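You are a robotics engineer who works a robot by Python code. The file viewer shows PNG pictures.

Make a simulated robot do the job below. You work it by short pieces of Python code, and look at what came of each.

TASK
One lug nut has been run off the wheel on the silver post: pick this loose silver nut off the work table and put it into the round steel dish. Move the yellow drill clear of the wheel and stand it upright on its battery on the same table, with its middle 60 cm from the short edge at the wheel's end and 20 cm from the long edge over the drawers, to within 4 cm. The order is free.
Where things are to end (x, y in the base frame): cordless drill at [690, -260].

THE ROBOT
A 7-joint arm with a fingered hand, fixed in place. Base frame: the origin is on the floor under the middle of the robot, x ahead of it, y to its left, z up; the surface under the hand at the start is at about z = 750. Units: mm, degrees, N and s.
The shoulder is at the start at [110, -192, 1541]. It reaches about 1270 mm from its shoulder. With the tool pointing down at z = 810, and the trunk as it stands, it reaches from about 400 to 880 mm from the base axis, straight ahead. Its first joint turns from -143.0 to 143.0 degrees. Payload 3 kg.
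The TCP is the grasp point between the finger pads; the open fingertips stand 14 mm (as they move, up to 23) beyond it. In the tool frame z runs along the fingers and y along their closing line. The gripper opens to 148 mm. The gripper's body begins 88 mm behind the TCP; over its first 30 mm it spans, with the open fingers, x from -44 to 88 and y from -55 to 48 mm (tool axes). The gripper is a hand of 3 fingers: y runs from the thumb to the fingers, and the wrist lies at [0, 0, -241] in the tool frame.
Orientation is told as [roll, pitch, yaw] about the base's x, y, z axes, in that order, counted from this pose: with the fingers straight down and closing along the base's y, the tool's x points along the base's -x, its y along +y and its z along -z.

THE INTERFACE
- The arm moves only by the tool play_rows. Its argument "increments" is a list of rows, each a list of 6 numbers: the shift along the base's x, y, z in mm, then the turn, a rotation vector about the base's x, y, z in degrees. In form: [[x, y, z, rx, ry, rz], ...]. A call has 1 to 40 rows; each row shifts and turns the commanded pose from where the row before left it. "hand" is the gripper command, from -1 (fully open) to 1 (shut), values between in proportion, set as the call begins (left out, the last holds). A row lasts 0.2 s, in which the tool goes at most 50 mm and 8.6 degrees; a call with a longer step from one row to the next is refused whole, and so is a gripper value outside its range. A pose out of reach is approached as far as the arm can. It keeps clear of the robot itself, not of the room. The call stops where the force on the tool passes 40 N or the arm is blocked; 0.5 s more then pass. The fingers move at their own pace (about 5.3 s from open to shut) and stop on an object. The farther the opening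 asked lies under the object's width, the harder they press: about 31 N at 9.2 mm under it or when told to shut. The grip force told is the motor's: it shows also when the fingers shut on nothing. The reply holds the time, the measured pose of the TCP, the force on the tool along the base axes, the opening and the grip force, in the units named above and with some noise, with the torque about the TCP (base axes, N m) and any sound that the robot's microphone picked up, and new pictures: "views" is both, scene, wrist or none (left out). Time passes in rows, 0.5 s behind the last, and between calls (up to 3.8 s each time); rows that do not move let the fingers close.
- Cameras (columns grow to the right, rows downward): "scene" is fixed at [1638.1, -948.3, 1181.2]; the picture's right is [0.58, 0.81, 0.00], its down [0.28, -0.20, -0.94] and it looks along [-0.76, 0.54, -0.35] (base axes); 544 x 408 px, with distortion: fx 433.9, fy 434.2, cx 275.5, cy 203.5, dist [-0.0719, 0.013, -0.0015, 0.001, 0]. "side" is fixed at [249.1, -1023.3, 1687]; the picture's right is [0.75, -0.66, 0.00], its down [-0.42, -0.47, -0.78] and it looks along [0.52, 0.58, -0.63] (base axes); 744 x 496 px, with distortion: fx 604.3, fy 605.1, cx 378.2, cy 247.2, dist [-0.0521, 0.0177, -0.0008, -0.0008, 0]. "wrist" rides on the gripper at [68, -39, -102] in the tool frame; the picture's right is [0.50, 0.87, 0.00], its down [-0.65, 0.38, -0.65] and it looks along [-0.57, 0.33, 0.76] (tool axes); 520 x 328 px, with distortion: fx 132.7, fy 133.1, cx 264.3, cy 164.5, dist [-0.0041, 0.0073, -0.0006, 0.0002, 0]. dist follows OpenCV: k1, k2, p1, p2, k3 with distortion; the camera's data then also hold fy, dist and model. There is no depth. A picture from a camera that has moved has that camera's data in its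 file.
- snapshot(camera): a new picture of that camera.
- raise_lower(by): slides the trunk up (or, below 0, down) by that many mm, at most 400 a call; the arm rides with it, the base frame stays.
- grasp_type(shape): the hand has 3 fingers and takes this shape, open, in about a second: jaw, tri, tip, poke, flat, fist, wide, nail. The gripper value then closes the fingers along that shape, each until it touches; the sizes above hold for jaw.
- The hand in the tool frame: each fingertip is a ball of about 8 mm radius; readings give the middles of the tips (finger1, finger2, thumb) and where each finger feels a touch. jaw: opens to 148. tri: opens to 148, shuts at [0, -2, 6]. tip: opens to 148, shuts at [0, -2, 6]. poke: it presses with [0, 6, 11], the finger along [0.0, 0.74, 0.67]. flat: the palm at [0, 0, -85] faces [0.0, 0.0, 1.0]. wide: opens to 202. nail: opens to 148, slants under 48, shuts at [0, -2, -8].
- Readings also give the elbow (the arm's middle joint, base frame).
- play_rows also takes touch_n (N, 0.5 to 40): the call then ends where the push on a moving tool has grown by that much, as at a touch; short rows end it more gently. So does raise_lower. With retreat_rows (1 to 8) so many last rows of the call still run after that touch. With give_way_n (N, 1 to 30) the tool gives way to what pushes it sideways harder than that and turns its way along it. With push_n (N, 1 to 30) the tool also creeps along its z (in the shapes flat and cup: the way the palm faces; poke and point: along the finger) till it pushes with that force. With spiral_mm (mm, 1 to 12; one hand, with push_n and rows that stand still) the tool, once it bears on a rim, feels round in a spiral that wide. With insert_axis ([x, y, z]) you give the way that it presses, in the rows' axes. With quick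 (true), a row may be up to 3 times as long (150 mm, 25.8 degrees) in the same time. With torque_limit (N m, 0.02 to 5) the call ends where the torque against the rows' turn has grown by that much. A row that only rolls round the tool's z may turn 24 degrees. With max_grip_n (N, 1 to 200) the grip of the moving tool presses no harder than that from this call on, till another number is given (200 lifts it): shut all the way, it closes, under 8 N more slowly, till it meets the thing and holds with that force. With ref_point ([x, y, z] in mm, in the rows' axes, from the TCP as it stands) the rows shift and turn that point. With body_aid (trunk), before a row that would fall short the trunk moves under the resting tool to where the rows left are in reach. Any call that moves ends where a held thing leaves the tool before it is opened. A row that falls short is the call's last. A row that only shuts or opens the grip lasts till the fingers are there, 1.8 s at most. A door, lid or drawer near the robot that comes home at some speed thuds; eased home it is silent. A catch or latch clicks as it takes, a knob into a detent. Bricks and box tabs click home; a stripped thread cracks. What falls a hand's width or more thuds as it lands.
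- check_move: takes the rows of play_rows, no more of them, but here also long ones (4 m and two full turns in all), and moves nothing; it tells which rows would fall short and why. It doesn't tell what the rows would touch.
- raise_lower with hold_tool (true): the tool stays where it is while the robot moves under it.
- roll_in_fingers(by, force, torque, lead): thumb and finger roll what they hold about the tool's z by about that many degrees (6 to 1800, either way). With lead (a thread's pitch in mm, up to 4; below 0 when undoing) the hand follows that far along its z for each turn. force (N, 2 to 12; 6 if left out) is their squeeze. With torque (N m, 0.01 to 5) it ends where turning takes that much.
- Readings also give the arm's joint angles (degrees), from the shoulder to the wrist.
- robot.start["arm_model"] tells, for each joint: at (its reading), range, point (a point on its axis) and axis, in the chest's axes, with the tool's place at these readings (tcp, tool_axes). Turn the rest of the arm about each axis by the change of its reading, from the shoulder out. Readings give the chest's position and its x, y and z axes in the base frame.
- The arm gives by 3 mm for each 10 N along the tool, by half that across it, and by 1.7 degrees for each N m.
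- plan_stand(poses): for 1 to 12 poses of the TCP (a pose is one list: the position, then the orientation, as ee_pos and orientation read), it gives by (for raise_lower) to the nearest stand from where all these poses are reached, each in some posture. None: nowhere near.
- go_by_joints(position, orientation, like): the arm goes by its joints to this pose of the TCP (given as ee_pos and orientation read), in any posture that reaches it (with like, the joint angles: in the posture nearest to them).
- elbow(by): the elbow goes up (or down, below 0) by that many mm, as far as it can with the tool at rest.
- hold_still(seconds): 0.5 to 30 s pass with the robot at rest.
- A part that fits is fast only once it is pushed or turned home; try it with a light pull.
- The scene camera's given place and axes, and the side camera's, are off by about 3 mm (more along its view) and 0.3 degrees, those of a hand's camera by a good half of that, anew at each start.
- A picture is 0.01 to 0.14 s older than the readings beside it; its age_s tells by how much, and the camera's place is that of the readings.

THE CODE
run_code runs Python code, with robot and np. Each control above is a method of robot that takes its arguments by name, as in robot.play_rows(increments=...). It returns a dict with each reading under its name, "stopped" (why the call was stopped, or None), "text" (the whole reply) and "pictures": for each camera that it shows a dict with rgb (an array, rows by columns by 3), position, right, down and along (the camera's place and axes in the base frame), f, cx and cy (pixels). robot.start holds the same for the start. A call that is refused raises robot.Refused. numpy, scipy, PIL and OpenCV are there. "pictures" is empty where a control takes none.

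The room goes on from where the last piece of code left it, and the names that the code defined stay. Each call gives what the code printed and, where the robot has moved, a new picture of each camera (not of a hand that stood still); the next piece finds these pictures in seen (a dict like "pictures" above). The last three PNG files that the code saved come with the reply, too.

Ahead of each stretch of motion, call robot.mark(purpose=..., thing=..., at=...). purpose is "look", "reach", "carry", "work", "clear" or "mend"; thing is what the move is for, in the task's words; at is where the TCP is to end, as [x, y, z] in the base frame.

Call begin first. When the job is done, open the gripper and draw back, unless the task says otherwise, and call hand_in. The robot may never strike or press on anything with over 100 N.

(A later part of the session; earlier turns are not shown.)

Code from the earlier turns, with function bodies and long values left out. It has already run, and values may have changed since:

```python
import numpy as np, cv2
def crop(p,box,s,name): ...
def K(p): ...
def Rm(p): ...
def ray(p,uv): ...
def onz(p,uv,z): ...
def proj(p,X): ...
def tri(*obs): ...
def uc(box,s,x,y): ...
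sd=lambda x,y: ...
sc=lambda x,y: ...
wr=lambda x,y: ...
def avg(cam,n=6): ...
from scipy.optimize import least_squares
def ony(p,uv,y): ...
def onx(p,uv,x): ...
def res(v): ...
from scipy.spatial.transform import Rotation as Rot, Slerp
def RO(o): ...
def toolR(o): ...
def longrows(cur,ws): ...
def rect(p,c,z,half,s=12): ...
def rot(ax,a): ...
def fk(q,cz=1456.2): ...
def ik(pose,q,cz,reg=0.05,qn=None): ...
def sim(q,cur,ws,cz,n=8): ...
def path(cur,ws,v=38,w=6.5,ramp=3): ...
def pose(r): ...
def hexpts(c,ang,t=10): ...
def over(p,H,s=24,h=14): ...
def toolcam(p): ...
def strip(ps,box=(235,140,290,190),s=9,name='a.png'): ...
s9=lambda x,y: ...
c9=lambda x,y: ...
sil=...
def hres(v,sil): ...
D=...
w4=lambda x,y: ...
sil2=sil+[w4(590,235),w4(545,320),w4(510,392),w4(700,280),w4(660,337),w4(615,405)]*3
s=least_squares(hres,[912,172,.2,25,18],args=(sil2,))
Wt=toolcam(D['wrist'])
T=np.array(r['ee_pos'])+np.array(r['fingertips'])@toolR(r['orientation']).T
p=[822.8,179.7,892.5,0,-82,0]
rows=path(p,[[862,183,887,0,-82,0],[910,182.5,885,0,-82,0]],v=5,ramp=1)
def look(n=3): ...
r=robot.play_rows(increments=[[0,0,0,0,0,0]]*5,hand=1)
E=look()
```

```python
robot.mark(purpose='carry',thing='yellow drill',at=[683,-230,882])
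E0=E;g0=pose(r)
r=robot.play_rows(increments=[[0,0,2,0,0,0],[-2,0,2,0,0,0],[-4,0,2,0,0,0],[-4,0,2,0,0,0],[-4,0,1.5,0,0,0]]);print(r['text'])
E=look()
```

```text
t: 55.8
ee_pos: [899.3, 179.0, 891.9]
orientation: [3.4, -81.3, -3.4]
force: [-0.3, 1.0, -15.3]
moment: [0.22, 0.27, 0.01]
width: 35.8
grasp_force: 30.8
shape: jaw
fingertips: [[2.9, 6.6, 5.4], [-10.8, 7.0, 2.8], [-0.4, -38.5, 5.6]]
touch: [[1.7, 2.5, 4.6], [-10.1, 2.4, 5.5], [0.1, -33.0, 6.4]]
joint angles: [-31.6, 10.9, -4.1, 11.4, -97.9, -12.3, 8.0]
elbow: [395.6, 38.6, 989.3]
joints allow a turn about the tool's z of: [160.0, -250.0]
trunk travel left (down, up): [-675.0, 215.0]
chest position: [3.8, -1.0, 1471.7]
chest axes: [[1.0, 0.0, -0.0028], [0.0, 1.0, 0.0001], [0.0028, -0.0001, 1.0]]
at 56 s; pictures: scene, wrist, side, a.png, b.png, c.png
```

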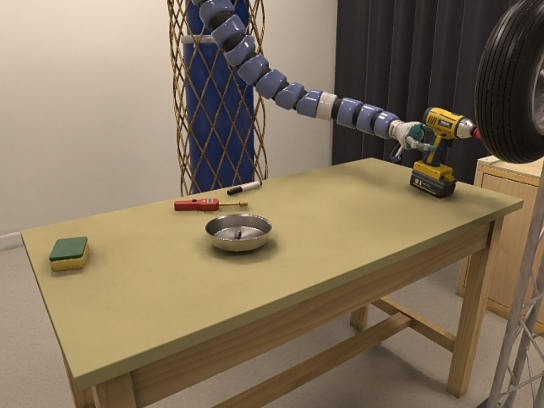

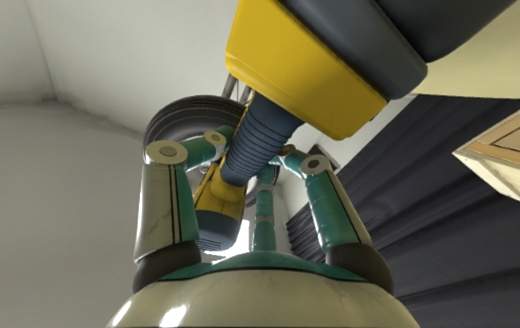

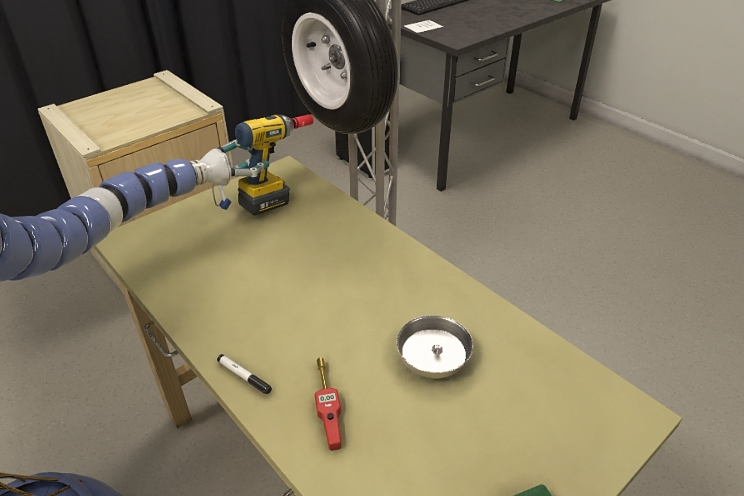

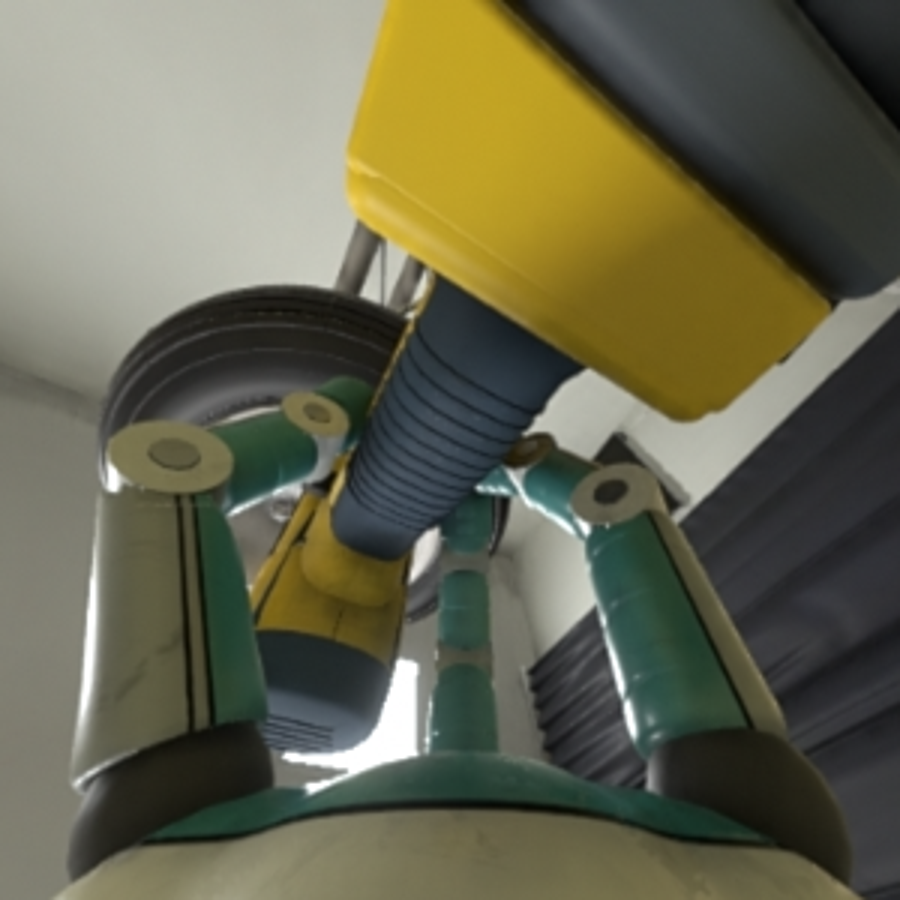

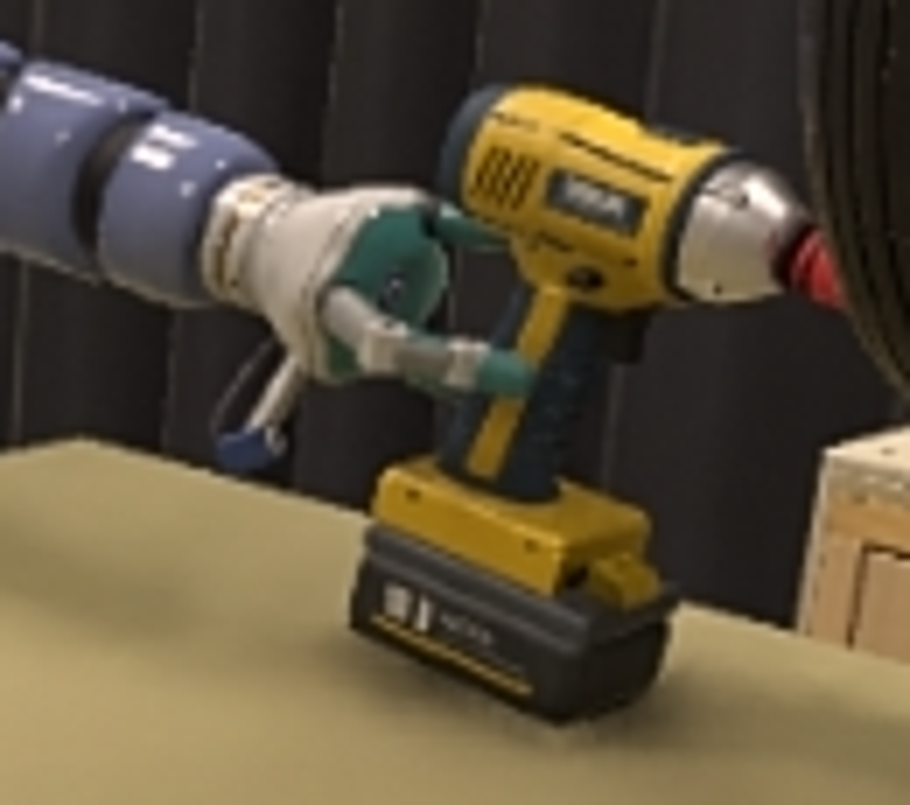

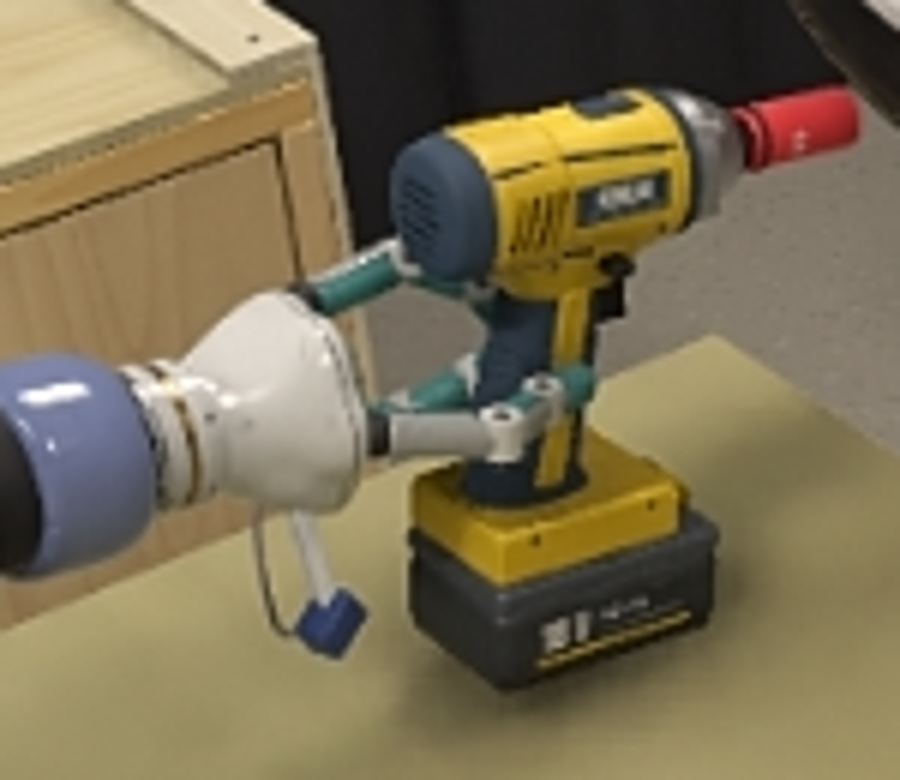

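```python
def sb(Pp,x,y): return (Pp['scene'],uc((360,95),7,x,y))
def sc6(Pp,x,y): return (Pp['side'],uc((170,100),6,x,y))
for nm,Pp,pts in [('before',E0,[((412,678),(567,688)),((635,745),(768,592)),((460,537),(579,545)),((583,568),(693,489)),((603,212),(622,202))]),
                  ('now',E,[((350,628),(500,690)),((560,722),(715,620)),((413,495),(535,541)),((532,546),(651,505)),((595,198),(622,197))])]:
    print(nm)
    for a,b in pts: print('  ',tri(sb(Pp,*a),sc6(Pp,*b)))
def ZYZ(o): return Rot.from_euler('ZYZ',o,degrees=True)   # yaw, pitch, spin
def zpose(r): 
    a=RO(r['orientation']).as_euler('ZYZ',degrees=True)
    a=np.array([a[0]+180,-a[1],a[2]+180]);a=(a+180)%360-180
    return [float(x) for x in list(r['ee_pos'])+list(a)]
RO_xyz=RO
def zwrap(fn):
    def g(*a,**k):
        global RO
        RO=ZYZ
        try: return fn(*a,**k)
        finally: RO=RO_xyz
    return g
zpath=zwrap(path);zlong=zwrap(longrows)
p=zpose(r);print(p)
for yaw in[-50,-62,-72]:
    c,s_=np.cos(np.radians(yaw)),np.sin(np.radians(yaw))
    w=[[878,179,882,0,-82,0],[795,179,893,0,-82,0],[790,165,965,0,-90,-30],[885,165,965,0,-90,-30],[870,150,1000,0,-90,-30],[790,-40,1010,yaw/2,-90,-30],[690-25*c,-260-25*s_,1000,yaw,-90,-30],[690-25*c,-260-25*s_,965,yaw,-90,-30],[690-150*c,-260-150*s_,965,yaw,-90,-30]]
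    print(yaw,robot.check_move(increments=zlong(p,w))['text'])
```

```text
before
   (array([877.6, 133.3, 755.6]), [1.8, 1.8])
   (array([986.9, 135.6, 755.9]), [1.1, 1.1])
   (array([893.1, 133.2, 823.3]), [1.8, 1.8])
   (array([953.1, 134.4, 824.7]), [2.3, 2.3])
   (array([937.6, 139.1, 968.5]), [2.2, 2.2])
now
   (array([844.3, 131.1, 770.8]), [2.6, 2.6])
   (array([954.4, 130.4, 757.9]), [1.4, 1.4])
   (array([870.2, 129. , 837.4]), [2.0, 2.0])
   (array([929.6, 131.5, 828.5]), [1.9, 1.9])
   (array([935.5, 135. , 973.7]), [1.6, 1.6])
[899.3, 179.0, 891.9, 0.039481686908487745, -81.31543196673162, -0.5199535437079703]
-50 every row is in reach
fingertips at the last pose, as now bent (base frame): [[602.0, -144.0, 966.0], [595.0, -145.0, 977.0], [572.0, -171.0, 946.0]]
-62 every row is in reach
fingertips at the last pose, as now bent (base frame): [[628.0, -128.0, 966.0], [621.0, -128.0, 977.0], [593.0, -148.0, 946.0]]
-72 every row is in reach
fingertips at the last pose, as now bent (base frame): [[652.0, -119.0, 966.0], [645.0, -118.0, 977.0], [614.0, -133.0, 946.0]]
at 56 s; pictures: scene, wrist, side
```

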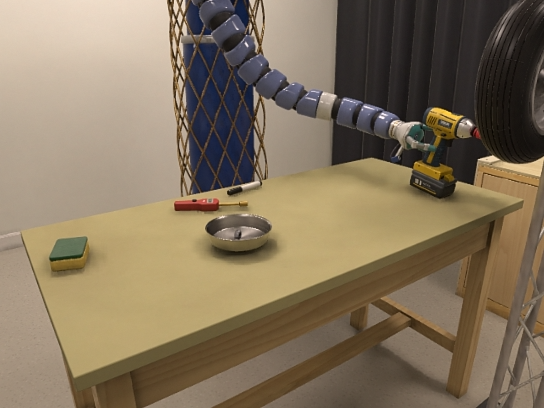

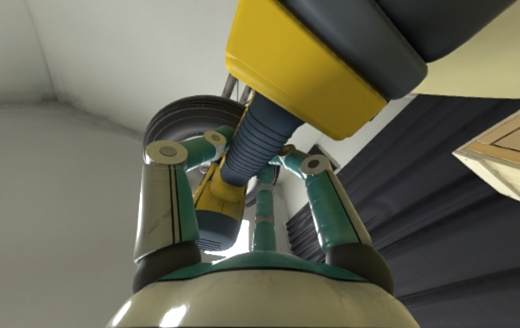

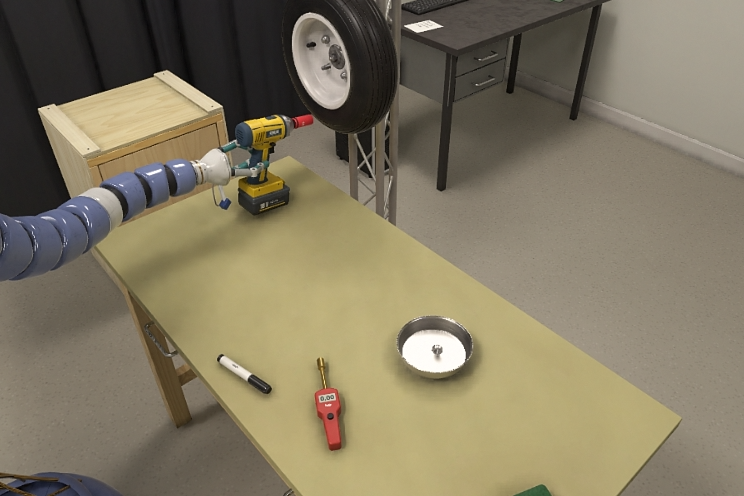

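```python
robot.mark(purpose='mend',thing='yellow drill',at=[880,179,882])
rows=zpath(p,[[879.7,179,882.2,p[3],p[4]-8.2,p[5]]],v=5,ramp=1.5)
r=robot.play_rows(increments=rows);print(len(rows),r['text'])
E=look()
```

```text
6 t: 57.6
ee_pos: [878.7, 178.8, 881.9]
orientation: [82.9, -89.6, -82.8]
force: [-0.3, -0.4, -14.1]
moment: [0.12, 0.27, 0.0]
width: 36.4
grasp_force: 30.9
shape: jaw
fingertips: [[1.9, 7.5, 5.1], [-11.8, 7.2, 2.2], [-0.4, -38.5, 5.6]]
touch: [[1.5, 2.3, 5.7], [-10.1, 1.8, 5.1], [0.9, -33.5, 5.4]]
joint angles: [-43.9, 11.1, 2.1, 8.7, -110.3, -14.9, 32.6]
elbow: [386.3, 38.8, 973.9]
joints allow a turn about the tool's z of: [130.0, -250.0]
trunk travel left (down, up): [-675.0, 215.0]
chest position: [3.5, -1.1, 1471.7]
chest axes: [[1.0, -0.0001, -0.0025], [0.0001, 1.0, 0.0001], [0.0025, -0.0001, 1.0]]
at 58 s; pictures: scene, wrist, side, a.png, b.png, c.png
```

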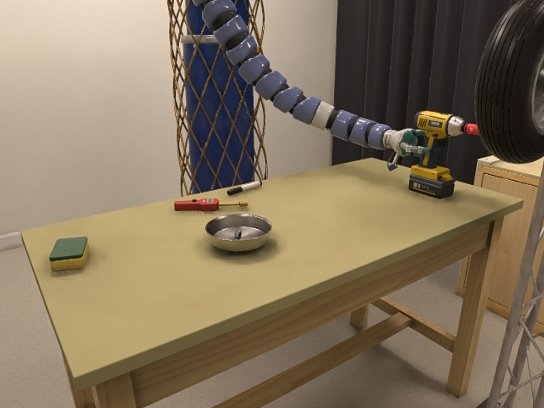

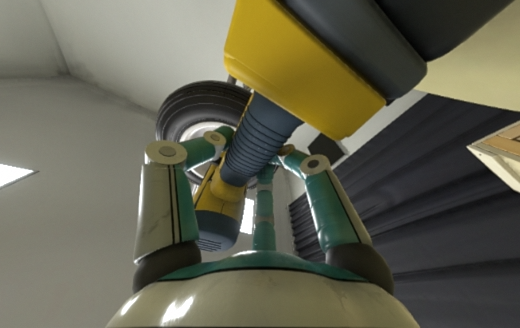

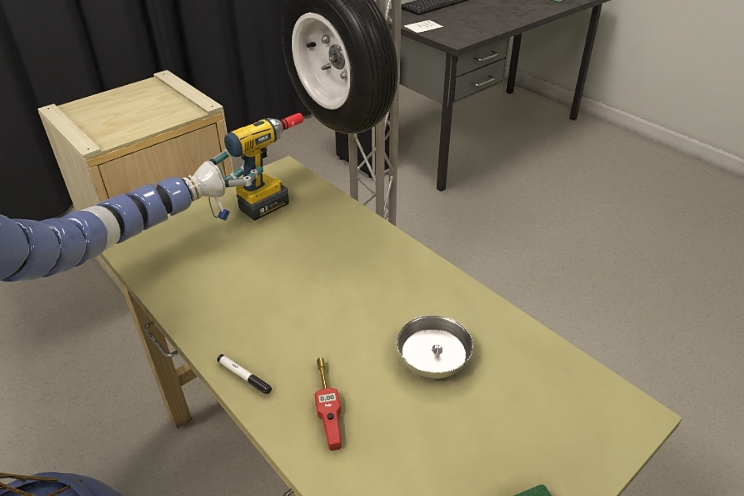

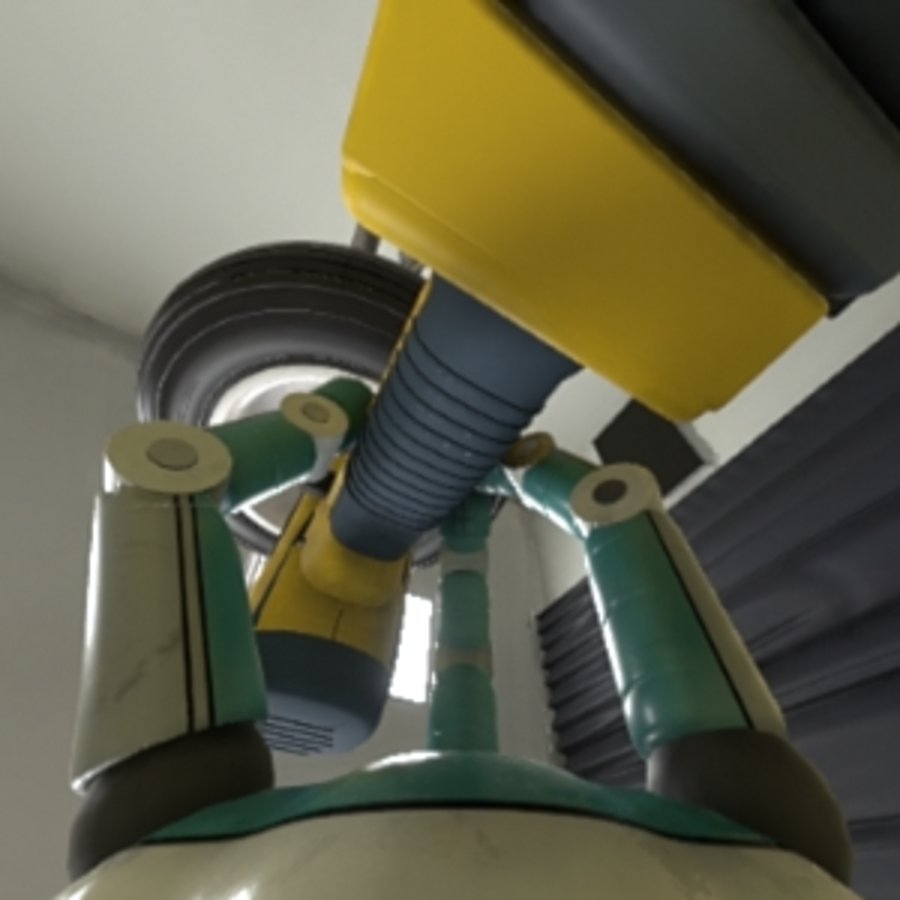

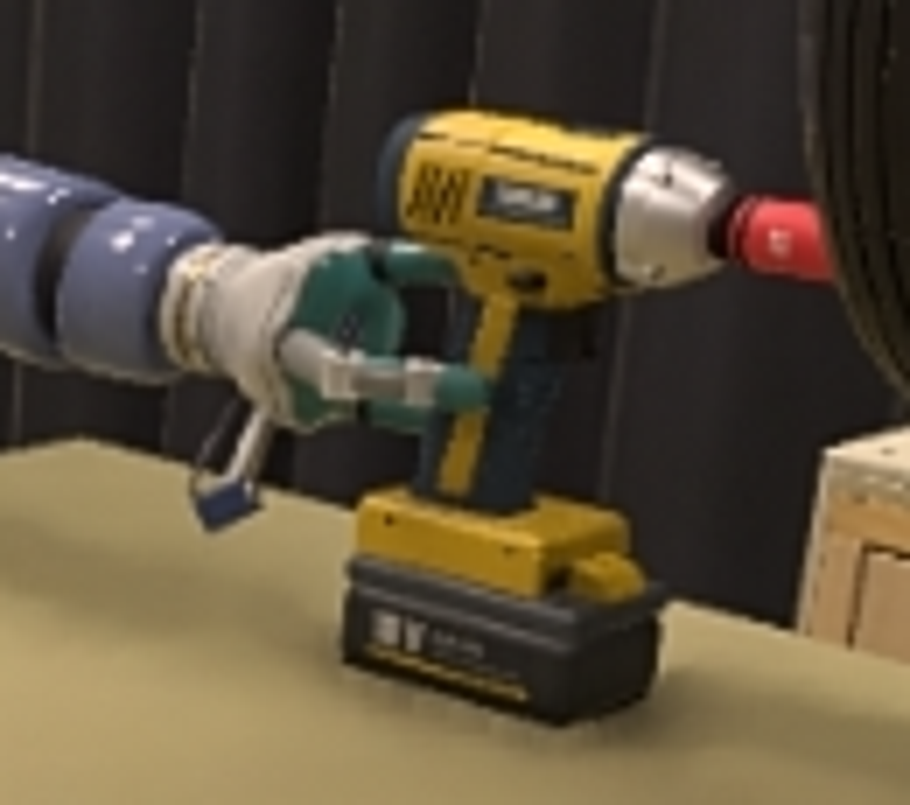

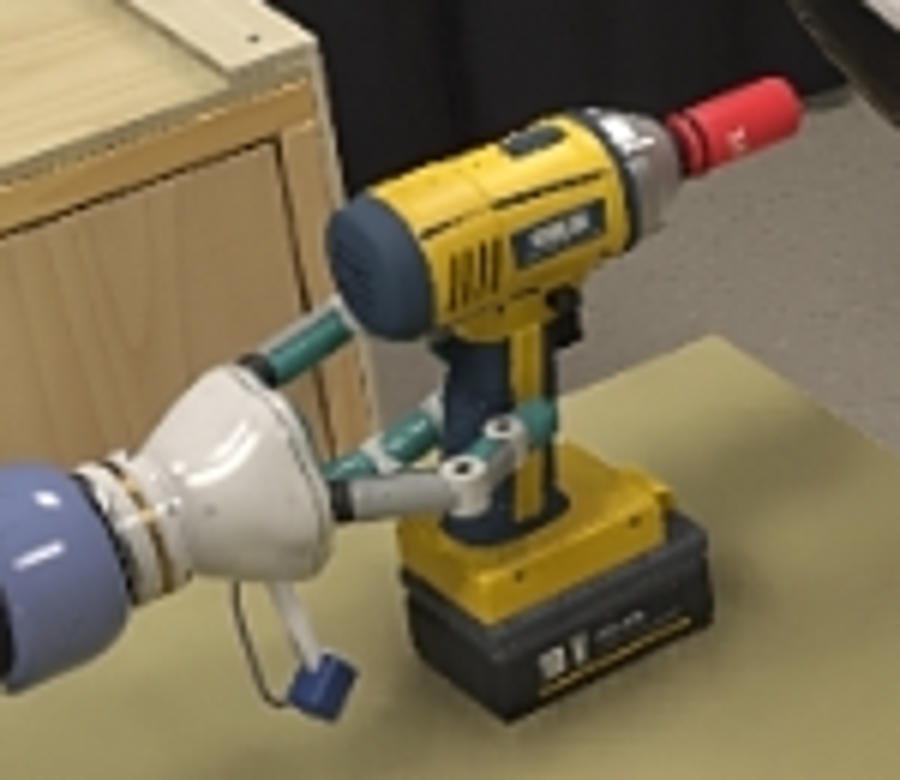

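```python
r=robot.play_rows(increments=[[0,0,-1.5,0,0,0],[0,0,-1.2,0,0,0]]);print(r['ee_pos'],r['force'],r['moment'])
if r['force'][2]>-7:
    rows=[[0,-.6,.2,0,2,0]]*4+[[0,-.6,.4,0,0,0]]*2+[[0,-.3,1.1,0,0,0]]*3
    r=robot.play_rows(increments=rows,hand=0.08);print(r['text'])
E=look()
```

```text
[878.7, 178.9, 881.4] [-0.5, 1.4, -5.1] [-0.01, 0.16, 0.04]
t: 60.7
ee_pos: [878.6, 173.5, 884.1]
orientation: [2.0, -82.5, -2.1]
force: [0.2, -0.9, -0.5]
moment: [0.01, 0.0, -0.01]
width: 68.8
grasp_force: 0.1
shape: jaw
fingertips: [[36.8, 21.0, 5.3], [-37.5, 20.7, 5.8], [-0.1, -41.2, 5.6]]
joint angles: [-34.1, 10.0, -3.2, 12.0, -98.6, -12.7, 9.9]
elbow: [378.7, 35.2, 975.6]
joints allow a turn about the tool's z of: [160.0, -190.0]
trunk travel left (down, up): [-674.0, 216.0]
chest position: [1.8, -1.4, 1470.9]
chest axes: [[1.0, 0.0, -0.0014], [0.0, 1.0, 0.0004], [0.0014, -0.0004, 1.0]]
at 61 s; pictures: scene, wrist, side, a.png, b.png, c.png
```

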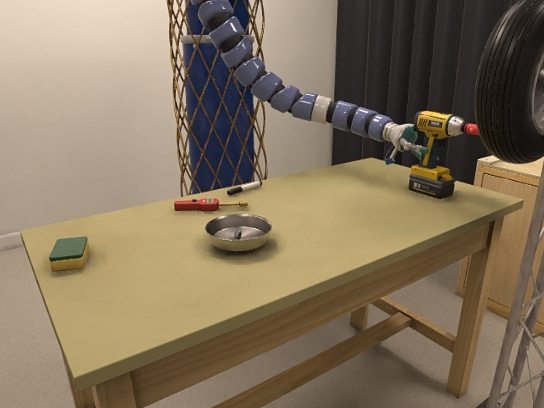

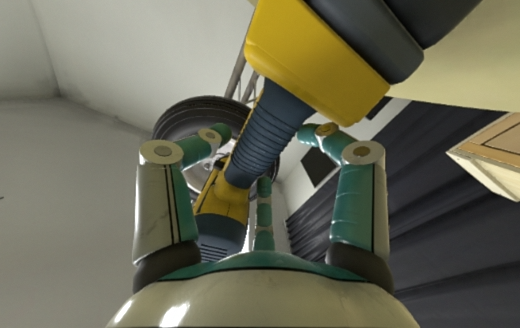

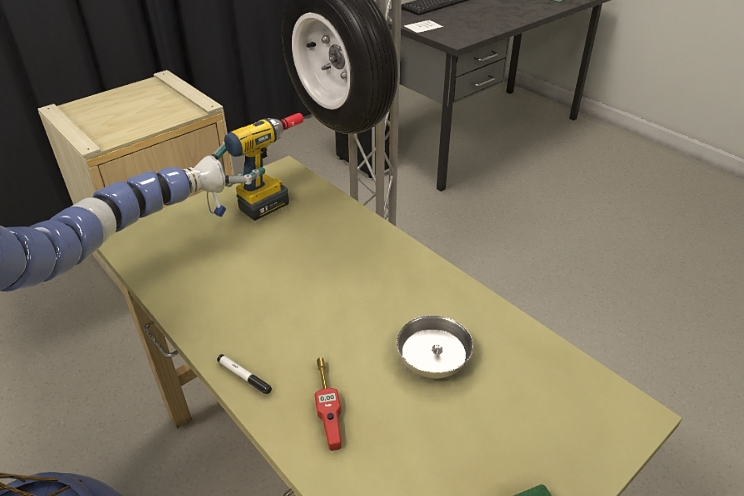

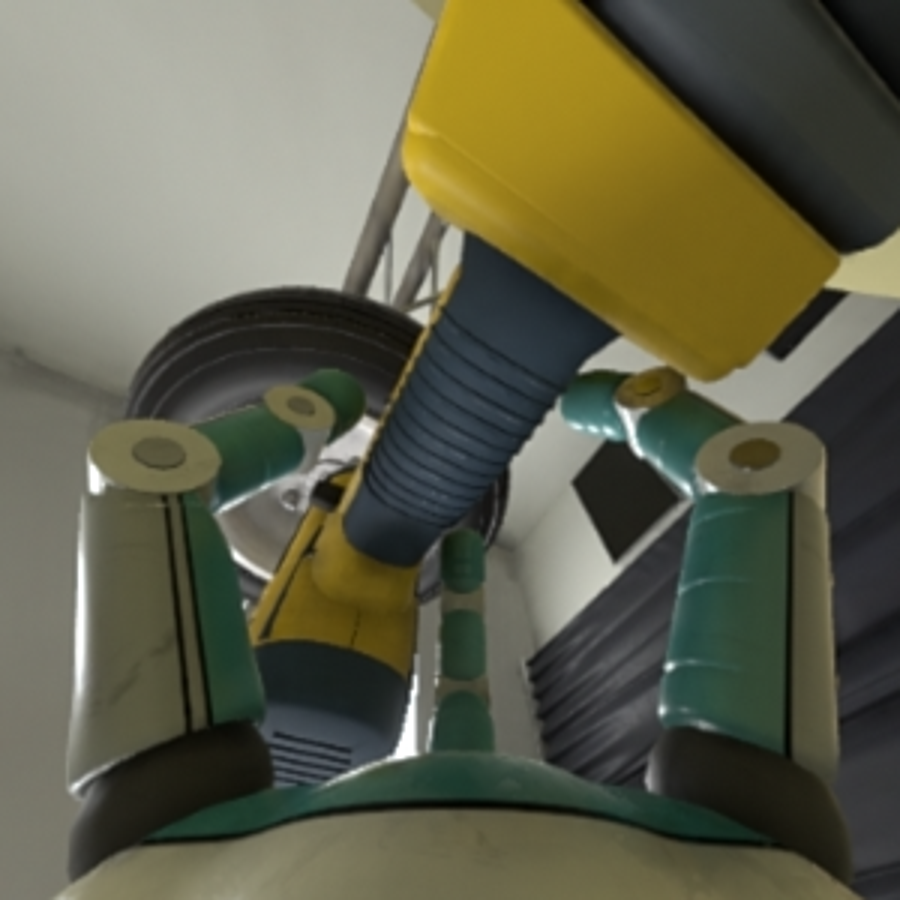

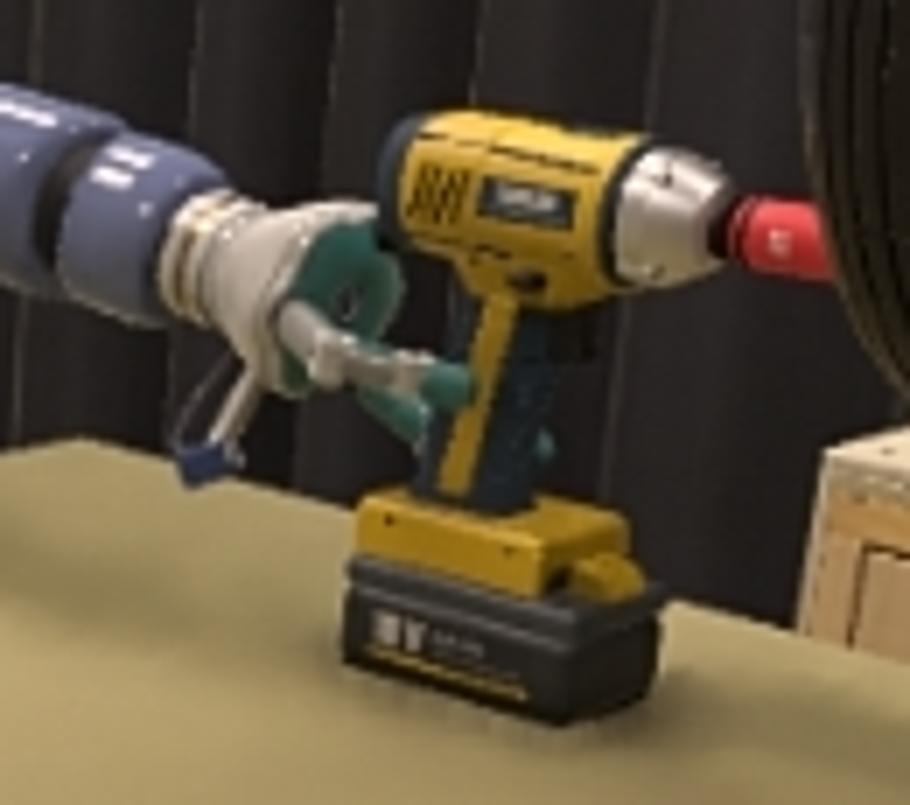

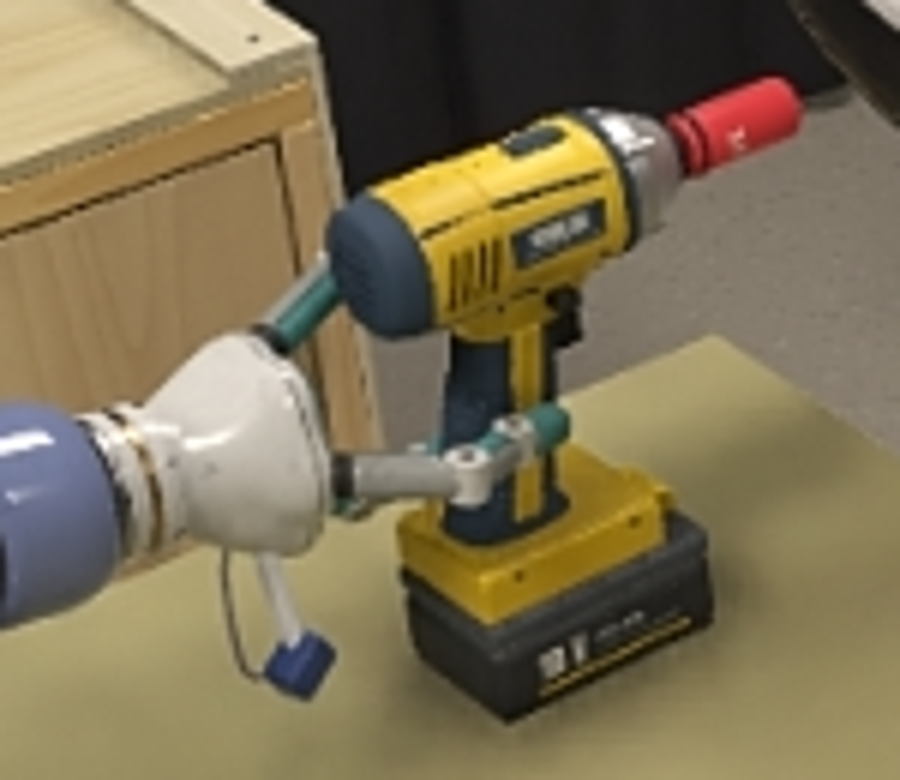

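```python
for a,b in [((343,660),(507,722)),((560,725),(712,620)),((390,520),(519,576)),((510,550),(636,522)),((523,202),(560,234))]: print(tri(sb(E,*a),sc6(E,*b)))
robot.mark(purpose='mend',thing='yellow drill',at=[886,163,965])
p=[878.6,173.5,884.1,0,-82.3,0]
rows1=zpath(p,[[860,175,885,0,-82.3,0],[802,176,890,0,-83,0]],v=18,ramp=2.5)
rows2=zpath([802,176,890,0,-83,0],[[794,170,930,0,-87,-16],[800,163,965,0,-90,-30]],v=22,ramp=2)
c=robot.check_move(increments=rows1+rows2)['text'];print(len(rows1),len(rows2),c)
if c.startswith('every'):
    r=robot.play_rows(increments=rows1);print(r['ee_pos'],r['force'],r['stopped'])
    if not r['stopped']:
        r=robot.play_rows(increments=rows2,hand=-0.15);print(r['text'])
F=look(4)
```

```text
(array([844. , 128.7, 755.8]), [2.1, 2.1])
(array([953.9, 132.1, 756.6]), [2.0, 2.0])
(array([860.2, 128.8, 824.1]), [2.2, 2.2])
(array([920.3, 130. , 824.7]), [1.8, 1.8])
(array([903.9, 133.6, 968.1]), [2.4, 2.4])
7 7 every row is in reach
fingertips at the last pose, as now bent (base frame): [[806.0, 201.0, 944.0], [806.0, 164.0, 1008.0], [806.0, 128.0, 944.0]]
[801.9, 176.5, 889.9] [-0.2, -1.3, -0.8] None
t: 64.6
ee_pos: [800.3, 163.8, 966.1]
orientation: [89.9, -59.8, -89.7]
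force: [0.4, 0.6, 0.9]
moment: [-0.02, 0.01, -0.01]
width: 84.1
grasp_force: 0.1
shape: jaw
fingertips: [[43.0, 24.9, 5.5], [-44.5, 25.1, 6.7], [-0.6, -50.6, 5.8]]
joint angles: [-38.0, 5.4, -4.6, 19.1, -95.2, -13.4, 25.6]
elbow: [295.2, 11.4, 953.8]
joints allow a turn about the tool's z of: [140.0, -220.0]
trunk travel left (down, up): [-674.0, 216.0]
chest position: [1.4, -1.5, 1470.9]
chest axes: [[1.0, 0.0, -0.0011], [0.0, 1.0, 0.0004], [0.0011, -0.0004, 1.0]]
at 65 s; pictures: scene, wrist, side, a.png, b.png, c.png
```

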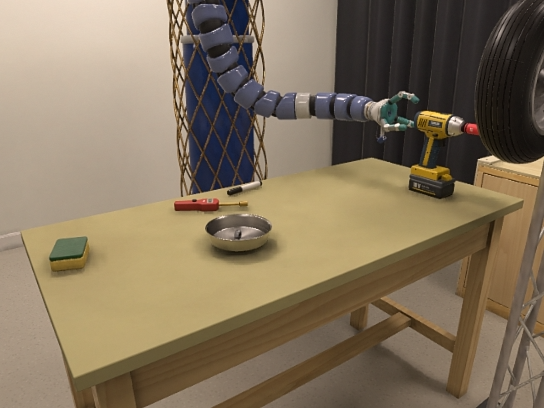

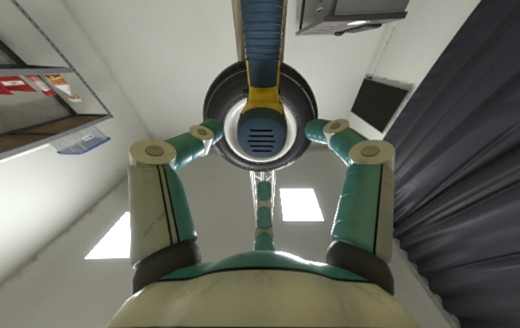

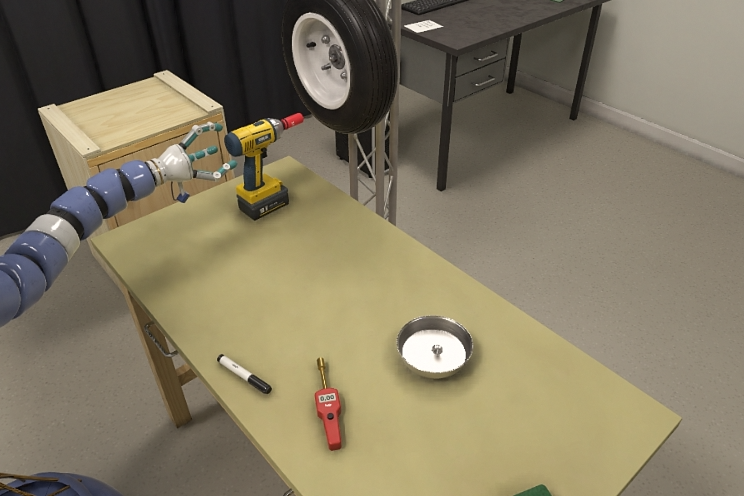

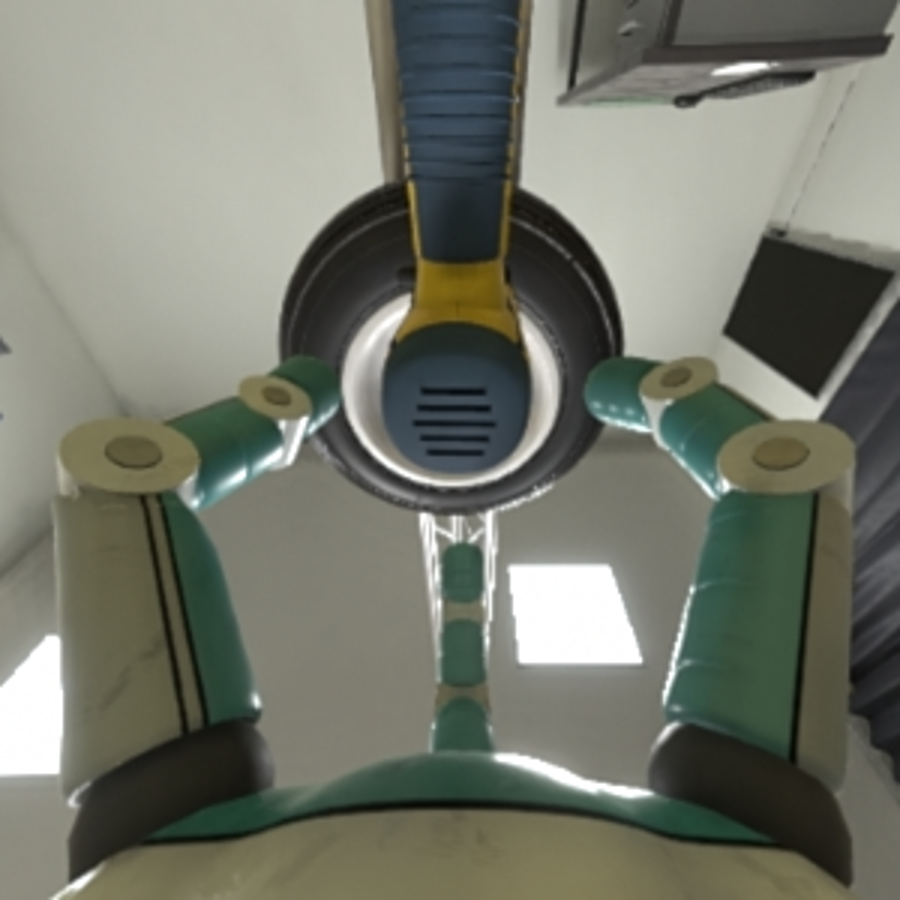

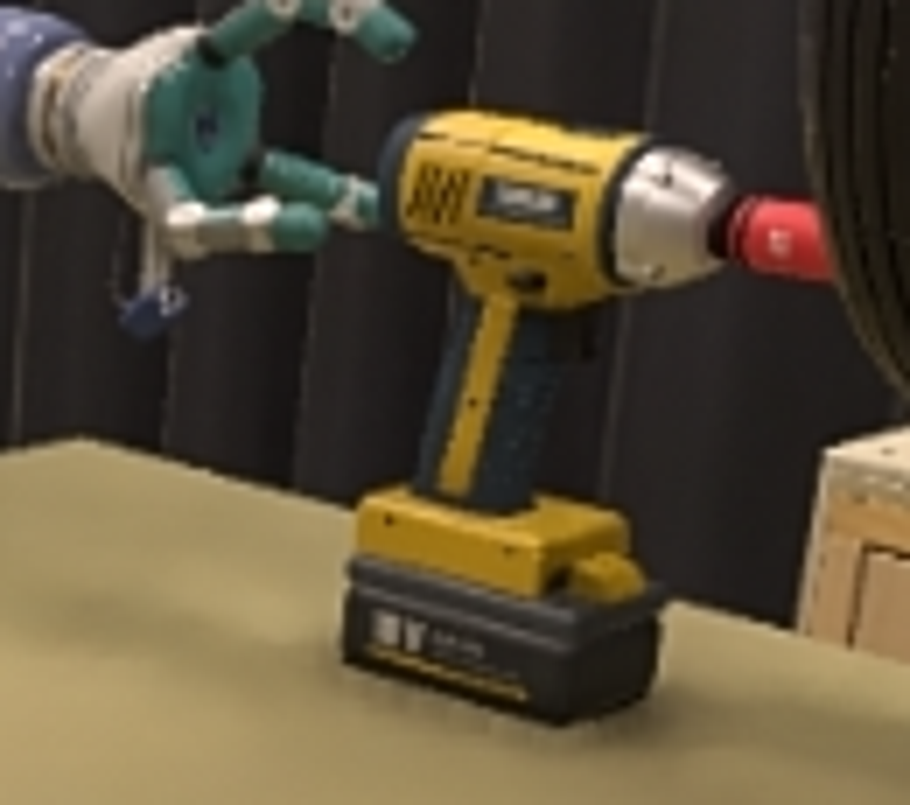

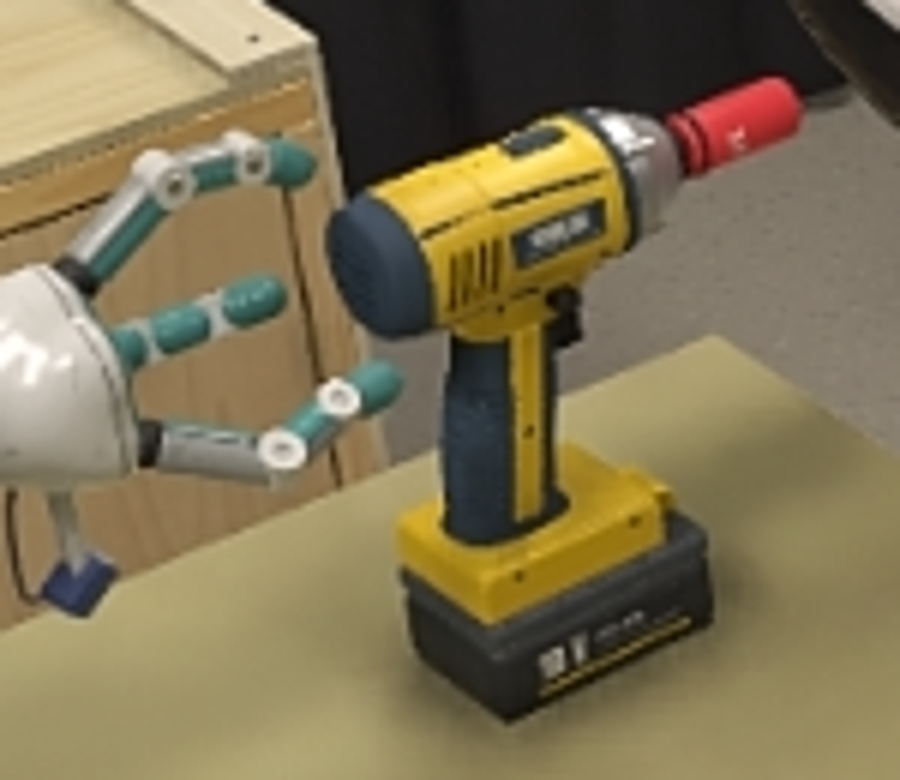

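```python
def wa(Pp,x,y): return (Pp['wrist'],uc((110,0),3,x,y))
print('cap',tri(wa(F,455,423),sc6(F,352,268)),onx(*wa(F,455,423),824))
print('switch',ony(*sc6(F,505,148),164),ony(*sc6(F,562,130),164))
print('selector',tri(wa(F,400,274),sb(F,527,280),sc6(F,562,298)))
p=[800.2,163.5,965.6,0,-90,-30]
rows=zpath(p,[[825,161.5,965,1.5,-90,-30],[886,163,964.5,1.5,-90,-30]],v=5,ramp=1)
r=robot.play_rows(increments=rows,touch_n=3);print(r['text'])
G=look(3)
```

```text
cap (array([828. , 162.5, 968.7]), [3.9, 3.9]) [824.         160.31663795 962.68214986]
switch [901.45460609 164.         998.39858779] [928.54949938 164.         997.05628115]
selector (array([905.6, 137.2, 934.6]), [4.4, 0.9, 4.8])
t: 68.8
ee_pos: [884.8, 162.0, 964.5]
orientation: [89.8, -59.8, -88.4]
force: [0.3, 0.3, 1.3]
moment: [0.01, 0.02, 0.0]
width: 84.1
grasp_force: 0.0
shape: jaw
fingertips: [[43.0, 24.9, 5.5], [-44.5, 25.1, 6.7], [-0.6, -50.6, 5.8]]
joint angles: [-37.2, 8.9, -0.3, 15.2, -94.0, -12.0, 34.6]
elbow: [377.5, 16.5, 975.4]
joints allow a turn about the tool's z of: [130.0, -220.0]
trunk travel left (down, up): [-674.0, 216.0]
chest position: [1.8, -1.5, 1470.9]
chest axes: [[1.0, 0.0, -0.0014], [0.0, 1.0, 0.0004], [0.0014, -0.0004, 1.0]]
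at 69 s; pictures: scene, wrist, side, a.png, b.png, c.png
```

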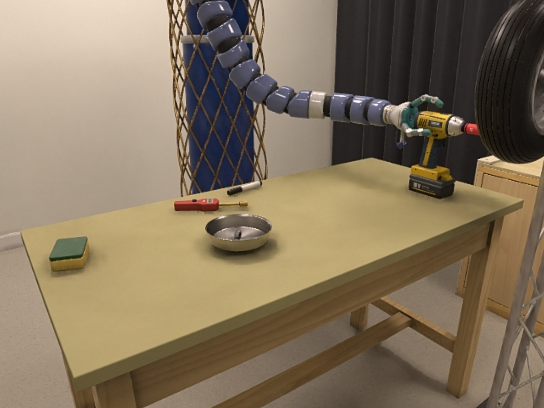

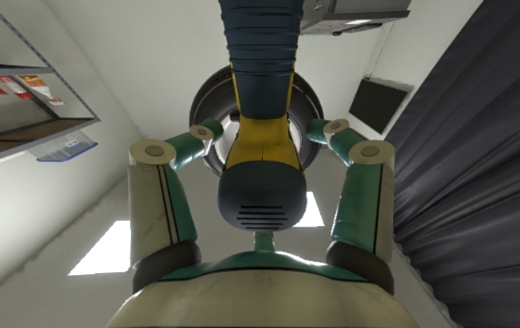

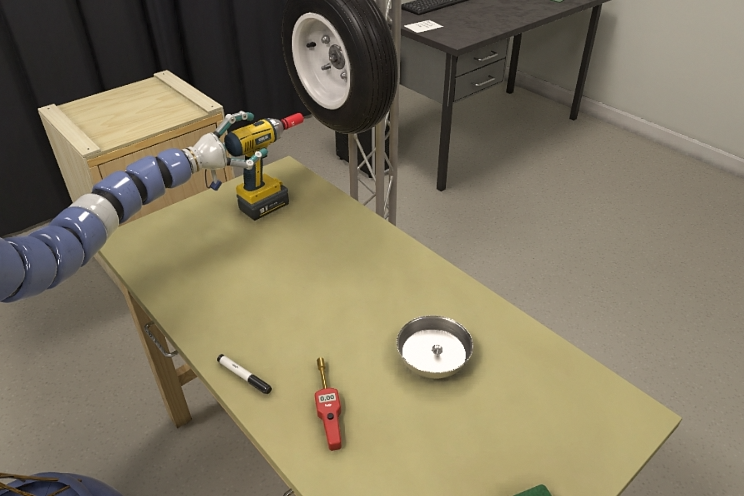

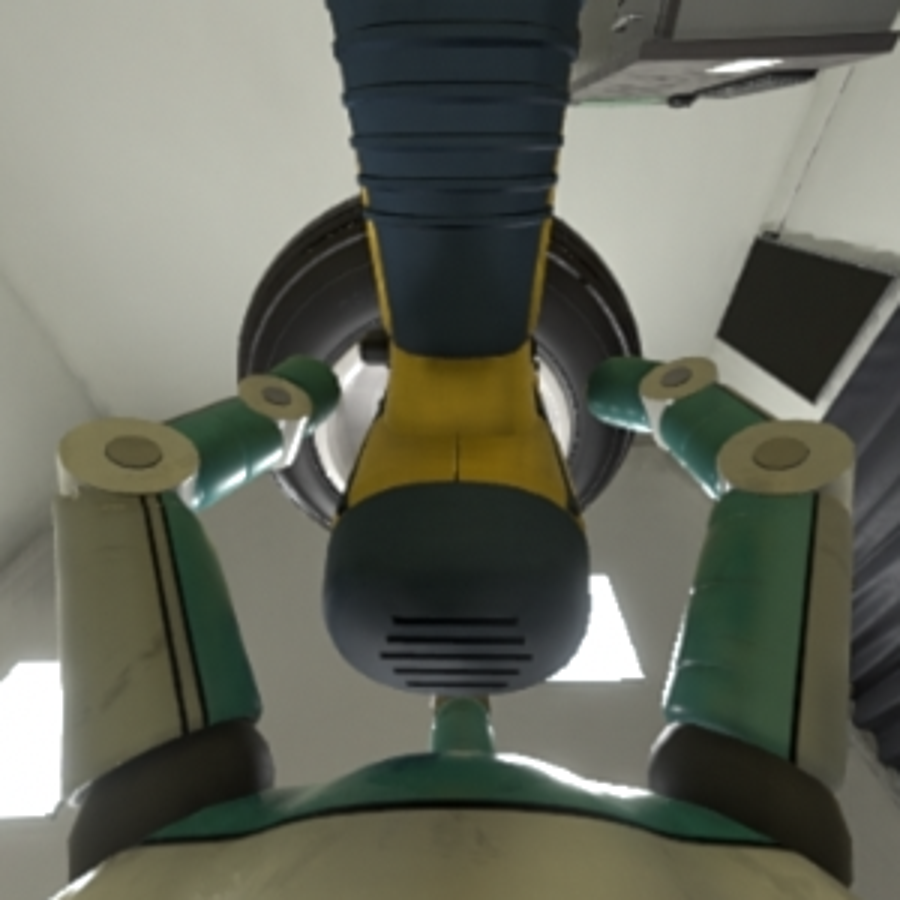

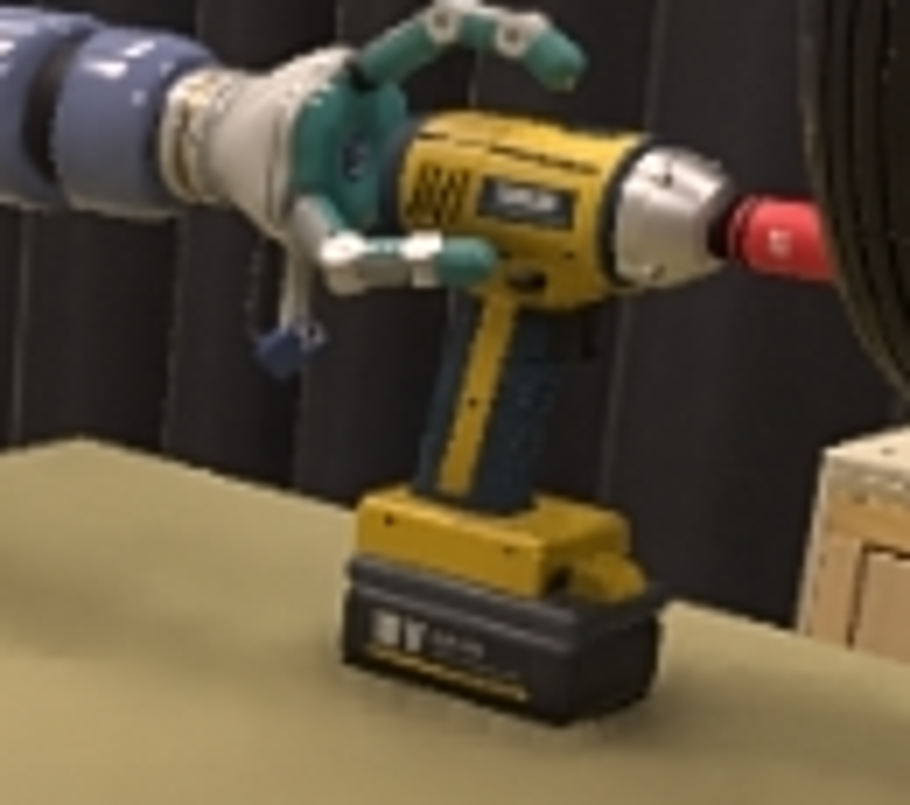

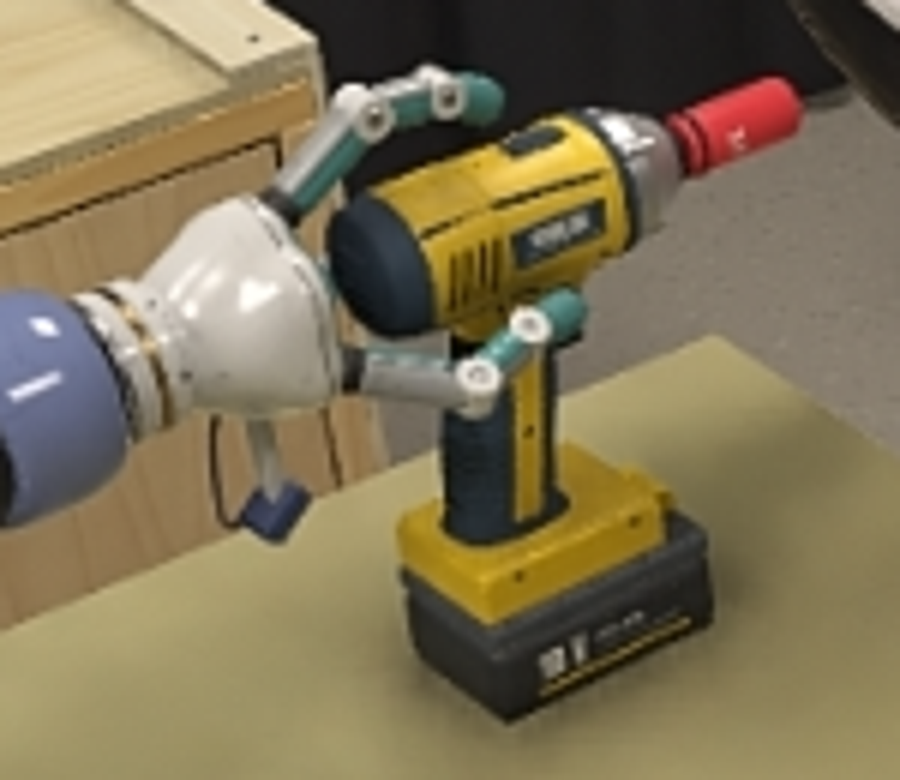

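```python
r=robot.play_rows(increments=[[0,0,0,0,0,0]]*3,hand=0.37);print(r['text'])
G=look(3)
```

```text
t: 70.2
ee_pos: [886.2, 163.2, 963.5]
orientation: [89.5, -59.9, -88.1]
force: [2.5, -1.7, -0.7]
mean force: [1.4, -0.65, -0.18]
moment: [-0.09, 0.1, 0.07]
width: 56.6
grasp_force: 30.7
shape: jaw
fingertips: [[30.7, 18.2, 5.3], [-26.1, 16.4, 4.1], [0.9, -35.1, 5.4]]
touch: [[26.7, 15.5, 5.5], [-22.7, 14.1, 4.5], [1.3, -31.3, 4.2]]
joint angles: [-37.1, 8.9, -0.3, 15.2, -93.9, -12.0, 34.2]
elbow: [377.2, 15.5, 978.5]
joints allow a turn about the tool's z of: [130.0, -220.0]
trunk travel left (down, up): [-674.0, 216.0]
chest position: [2.9, -0.4, 1470.6]
chest axes: [[1.0, -0.0001, -0.0018], [0.0001, 1.0, 0.0005], [0.0018, -0.0005, 1.0]]
at 70 s; pictures: scene, wrist, side, a.png, b.png, c.png
```

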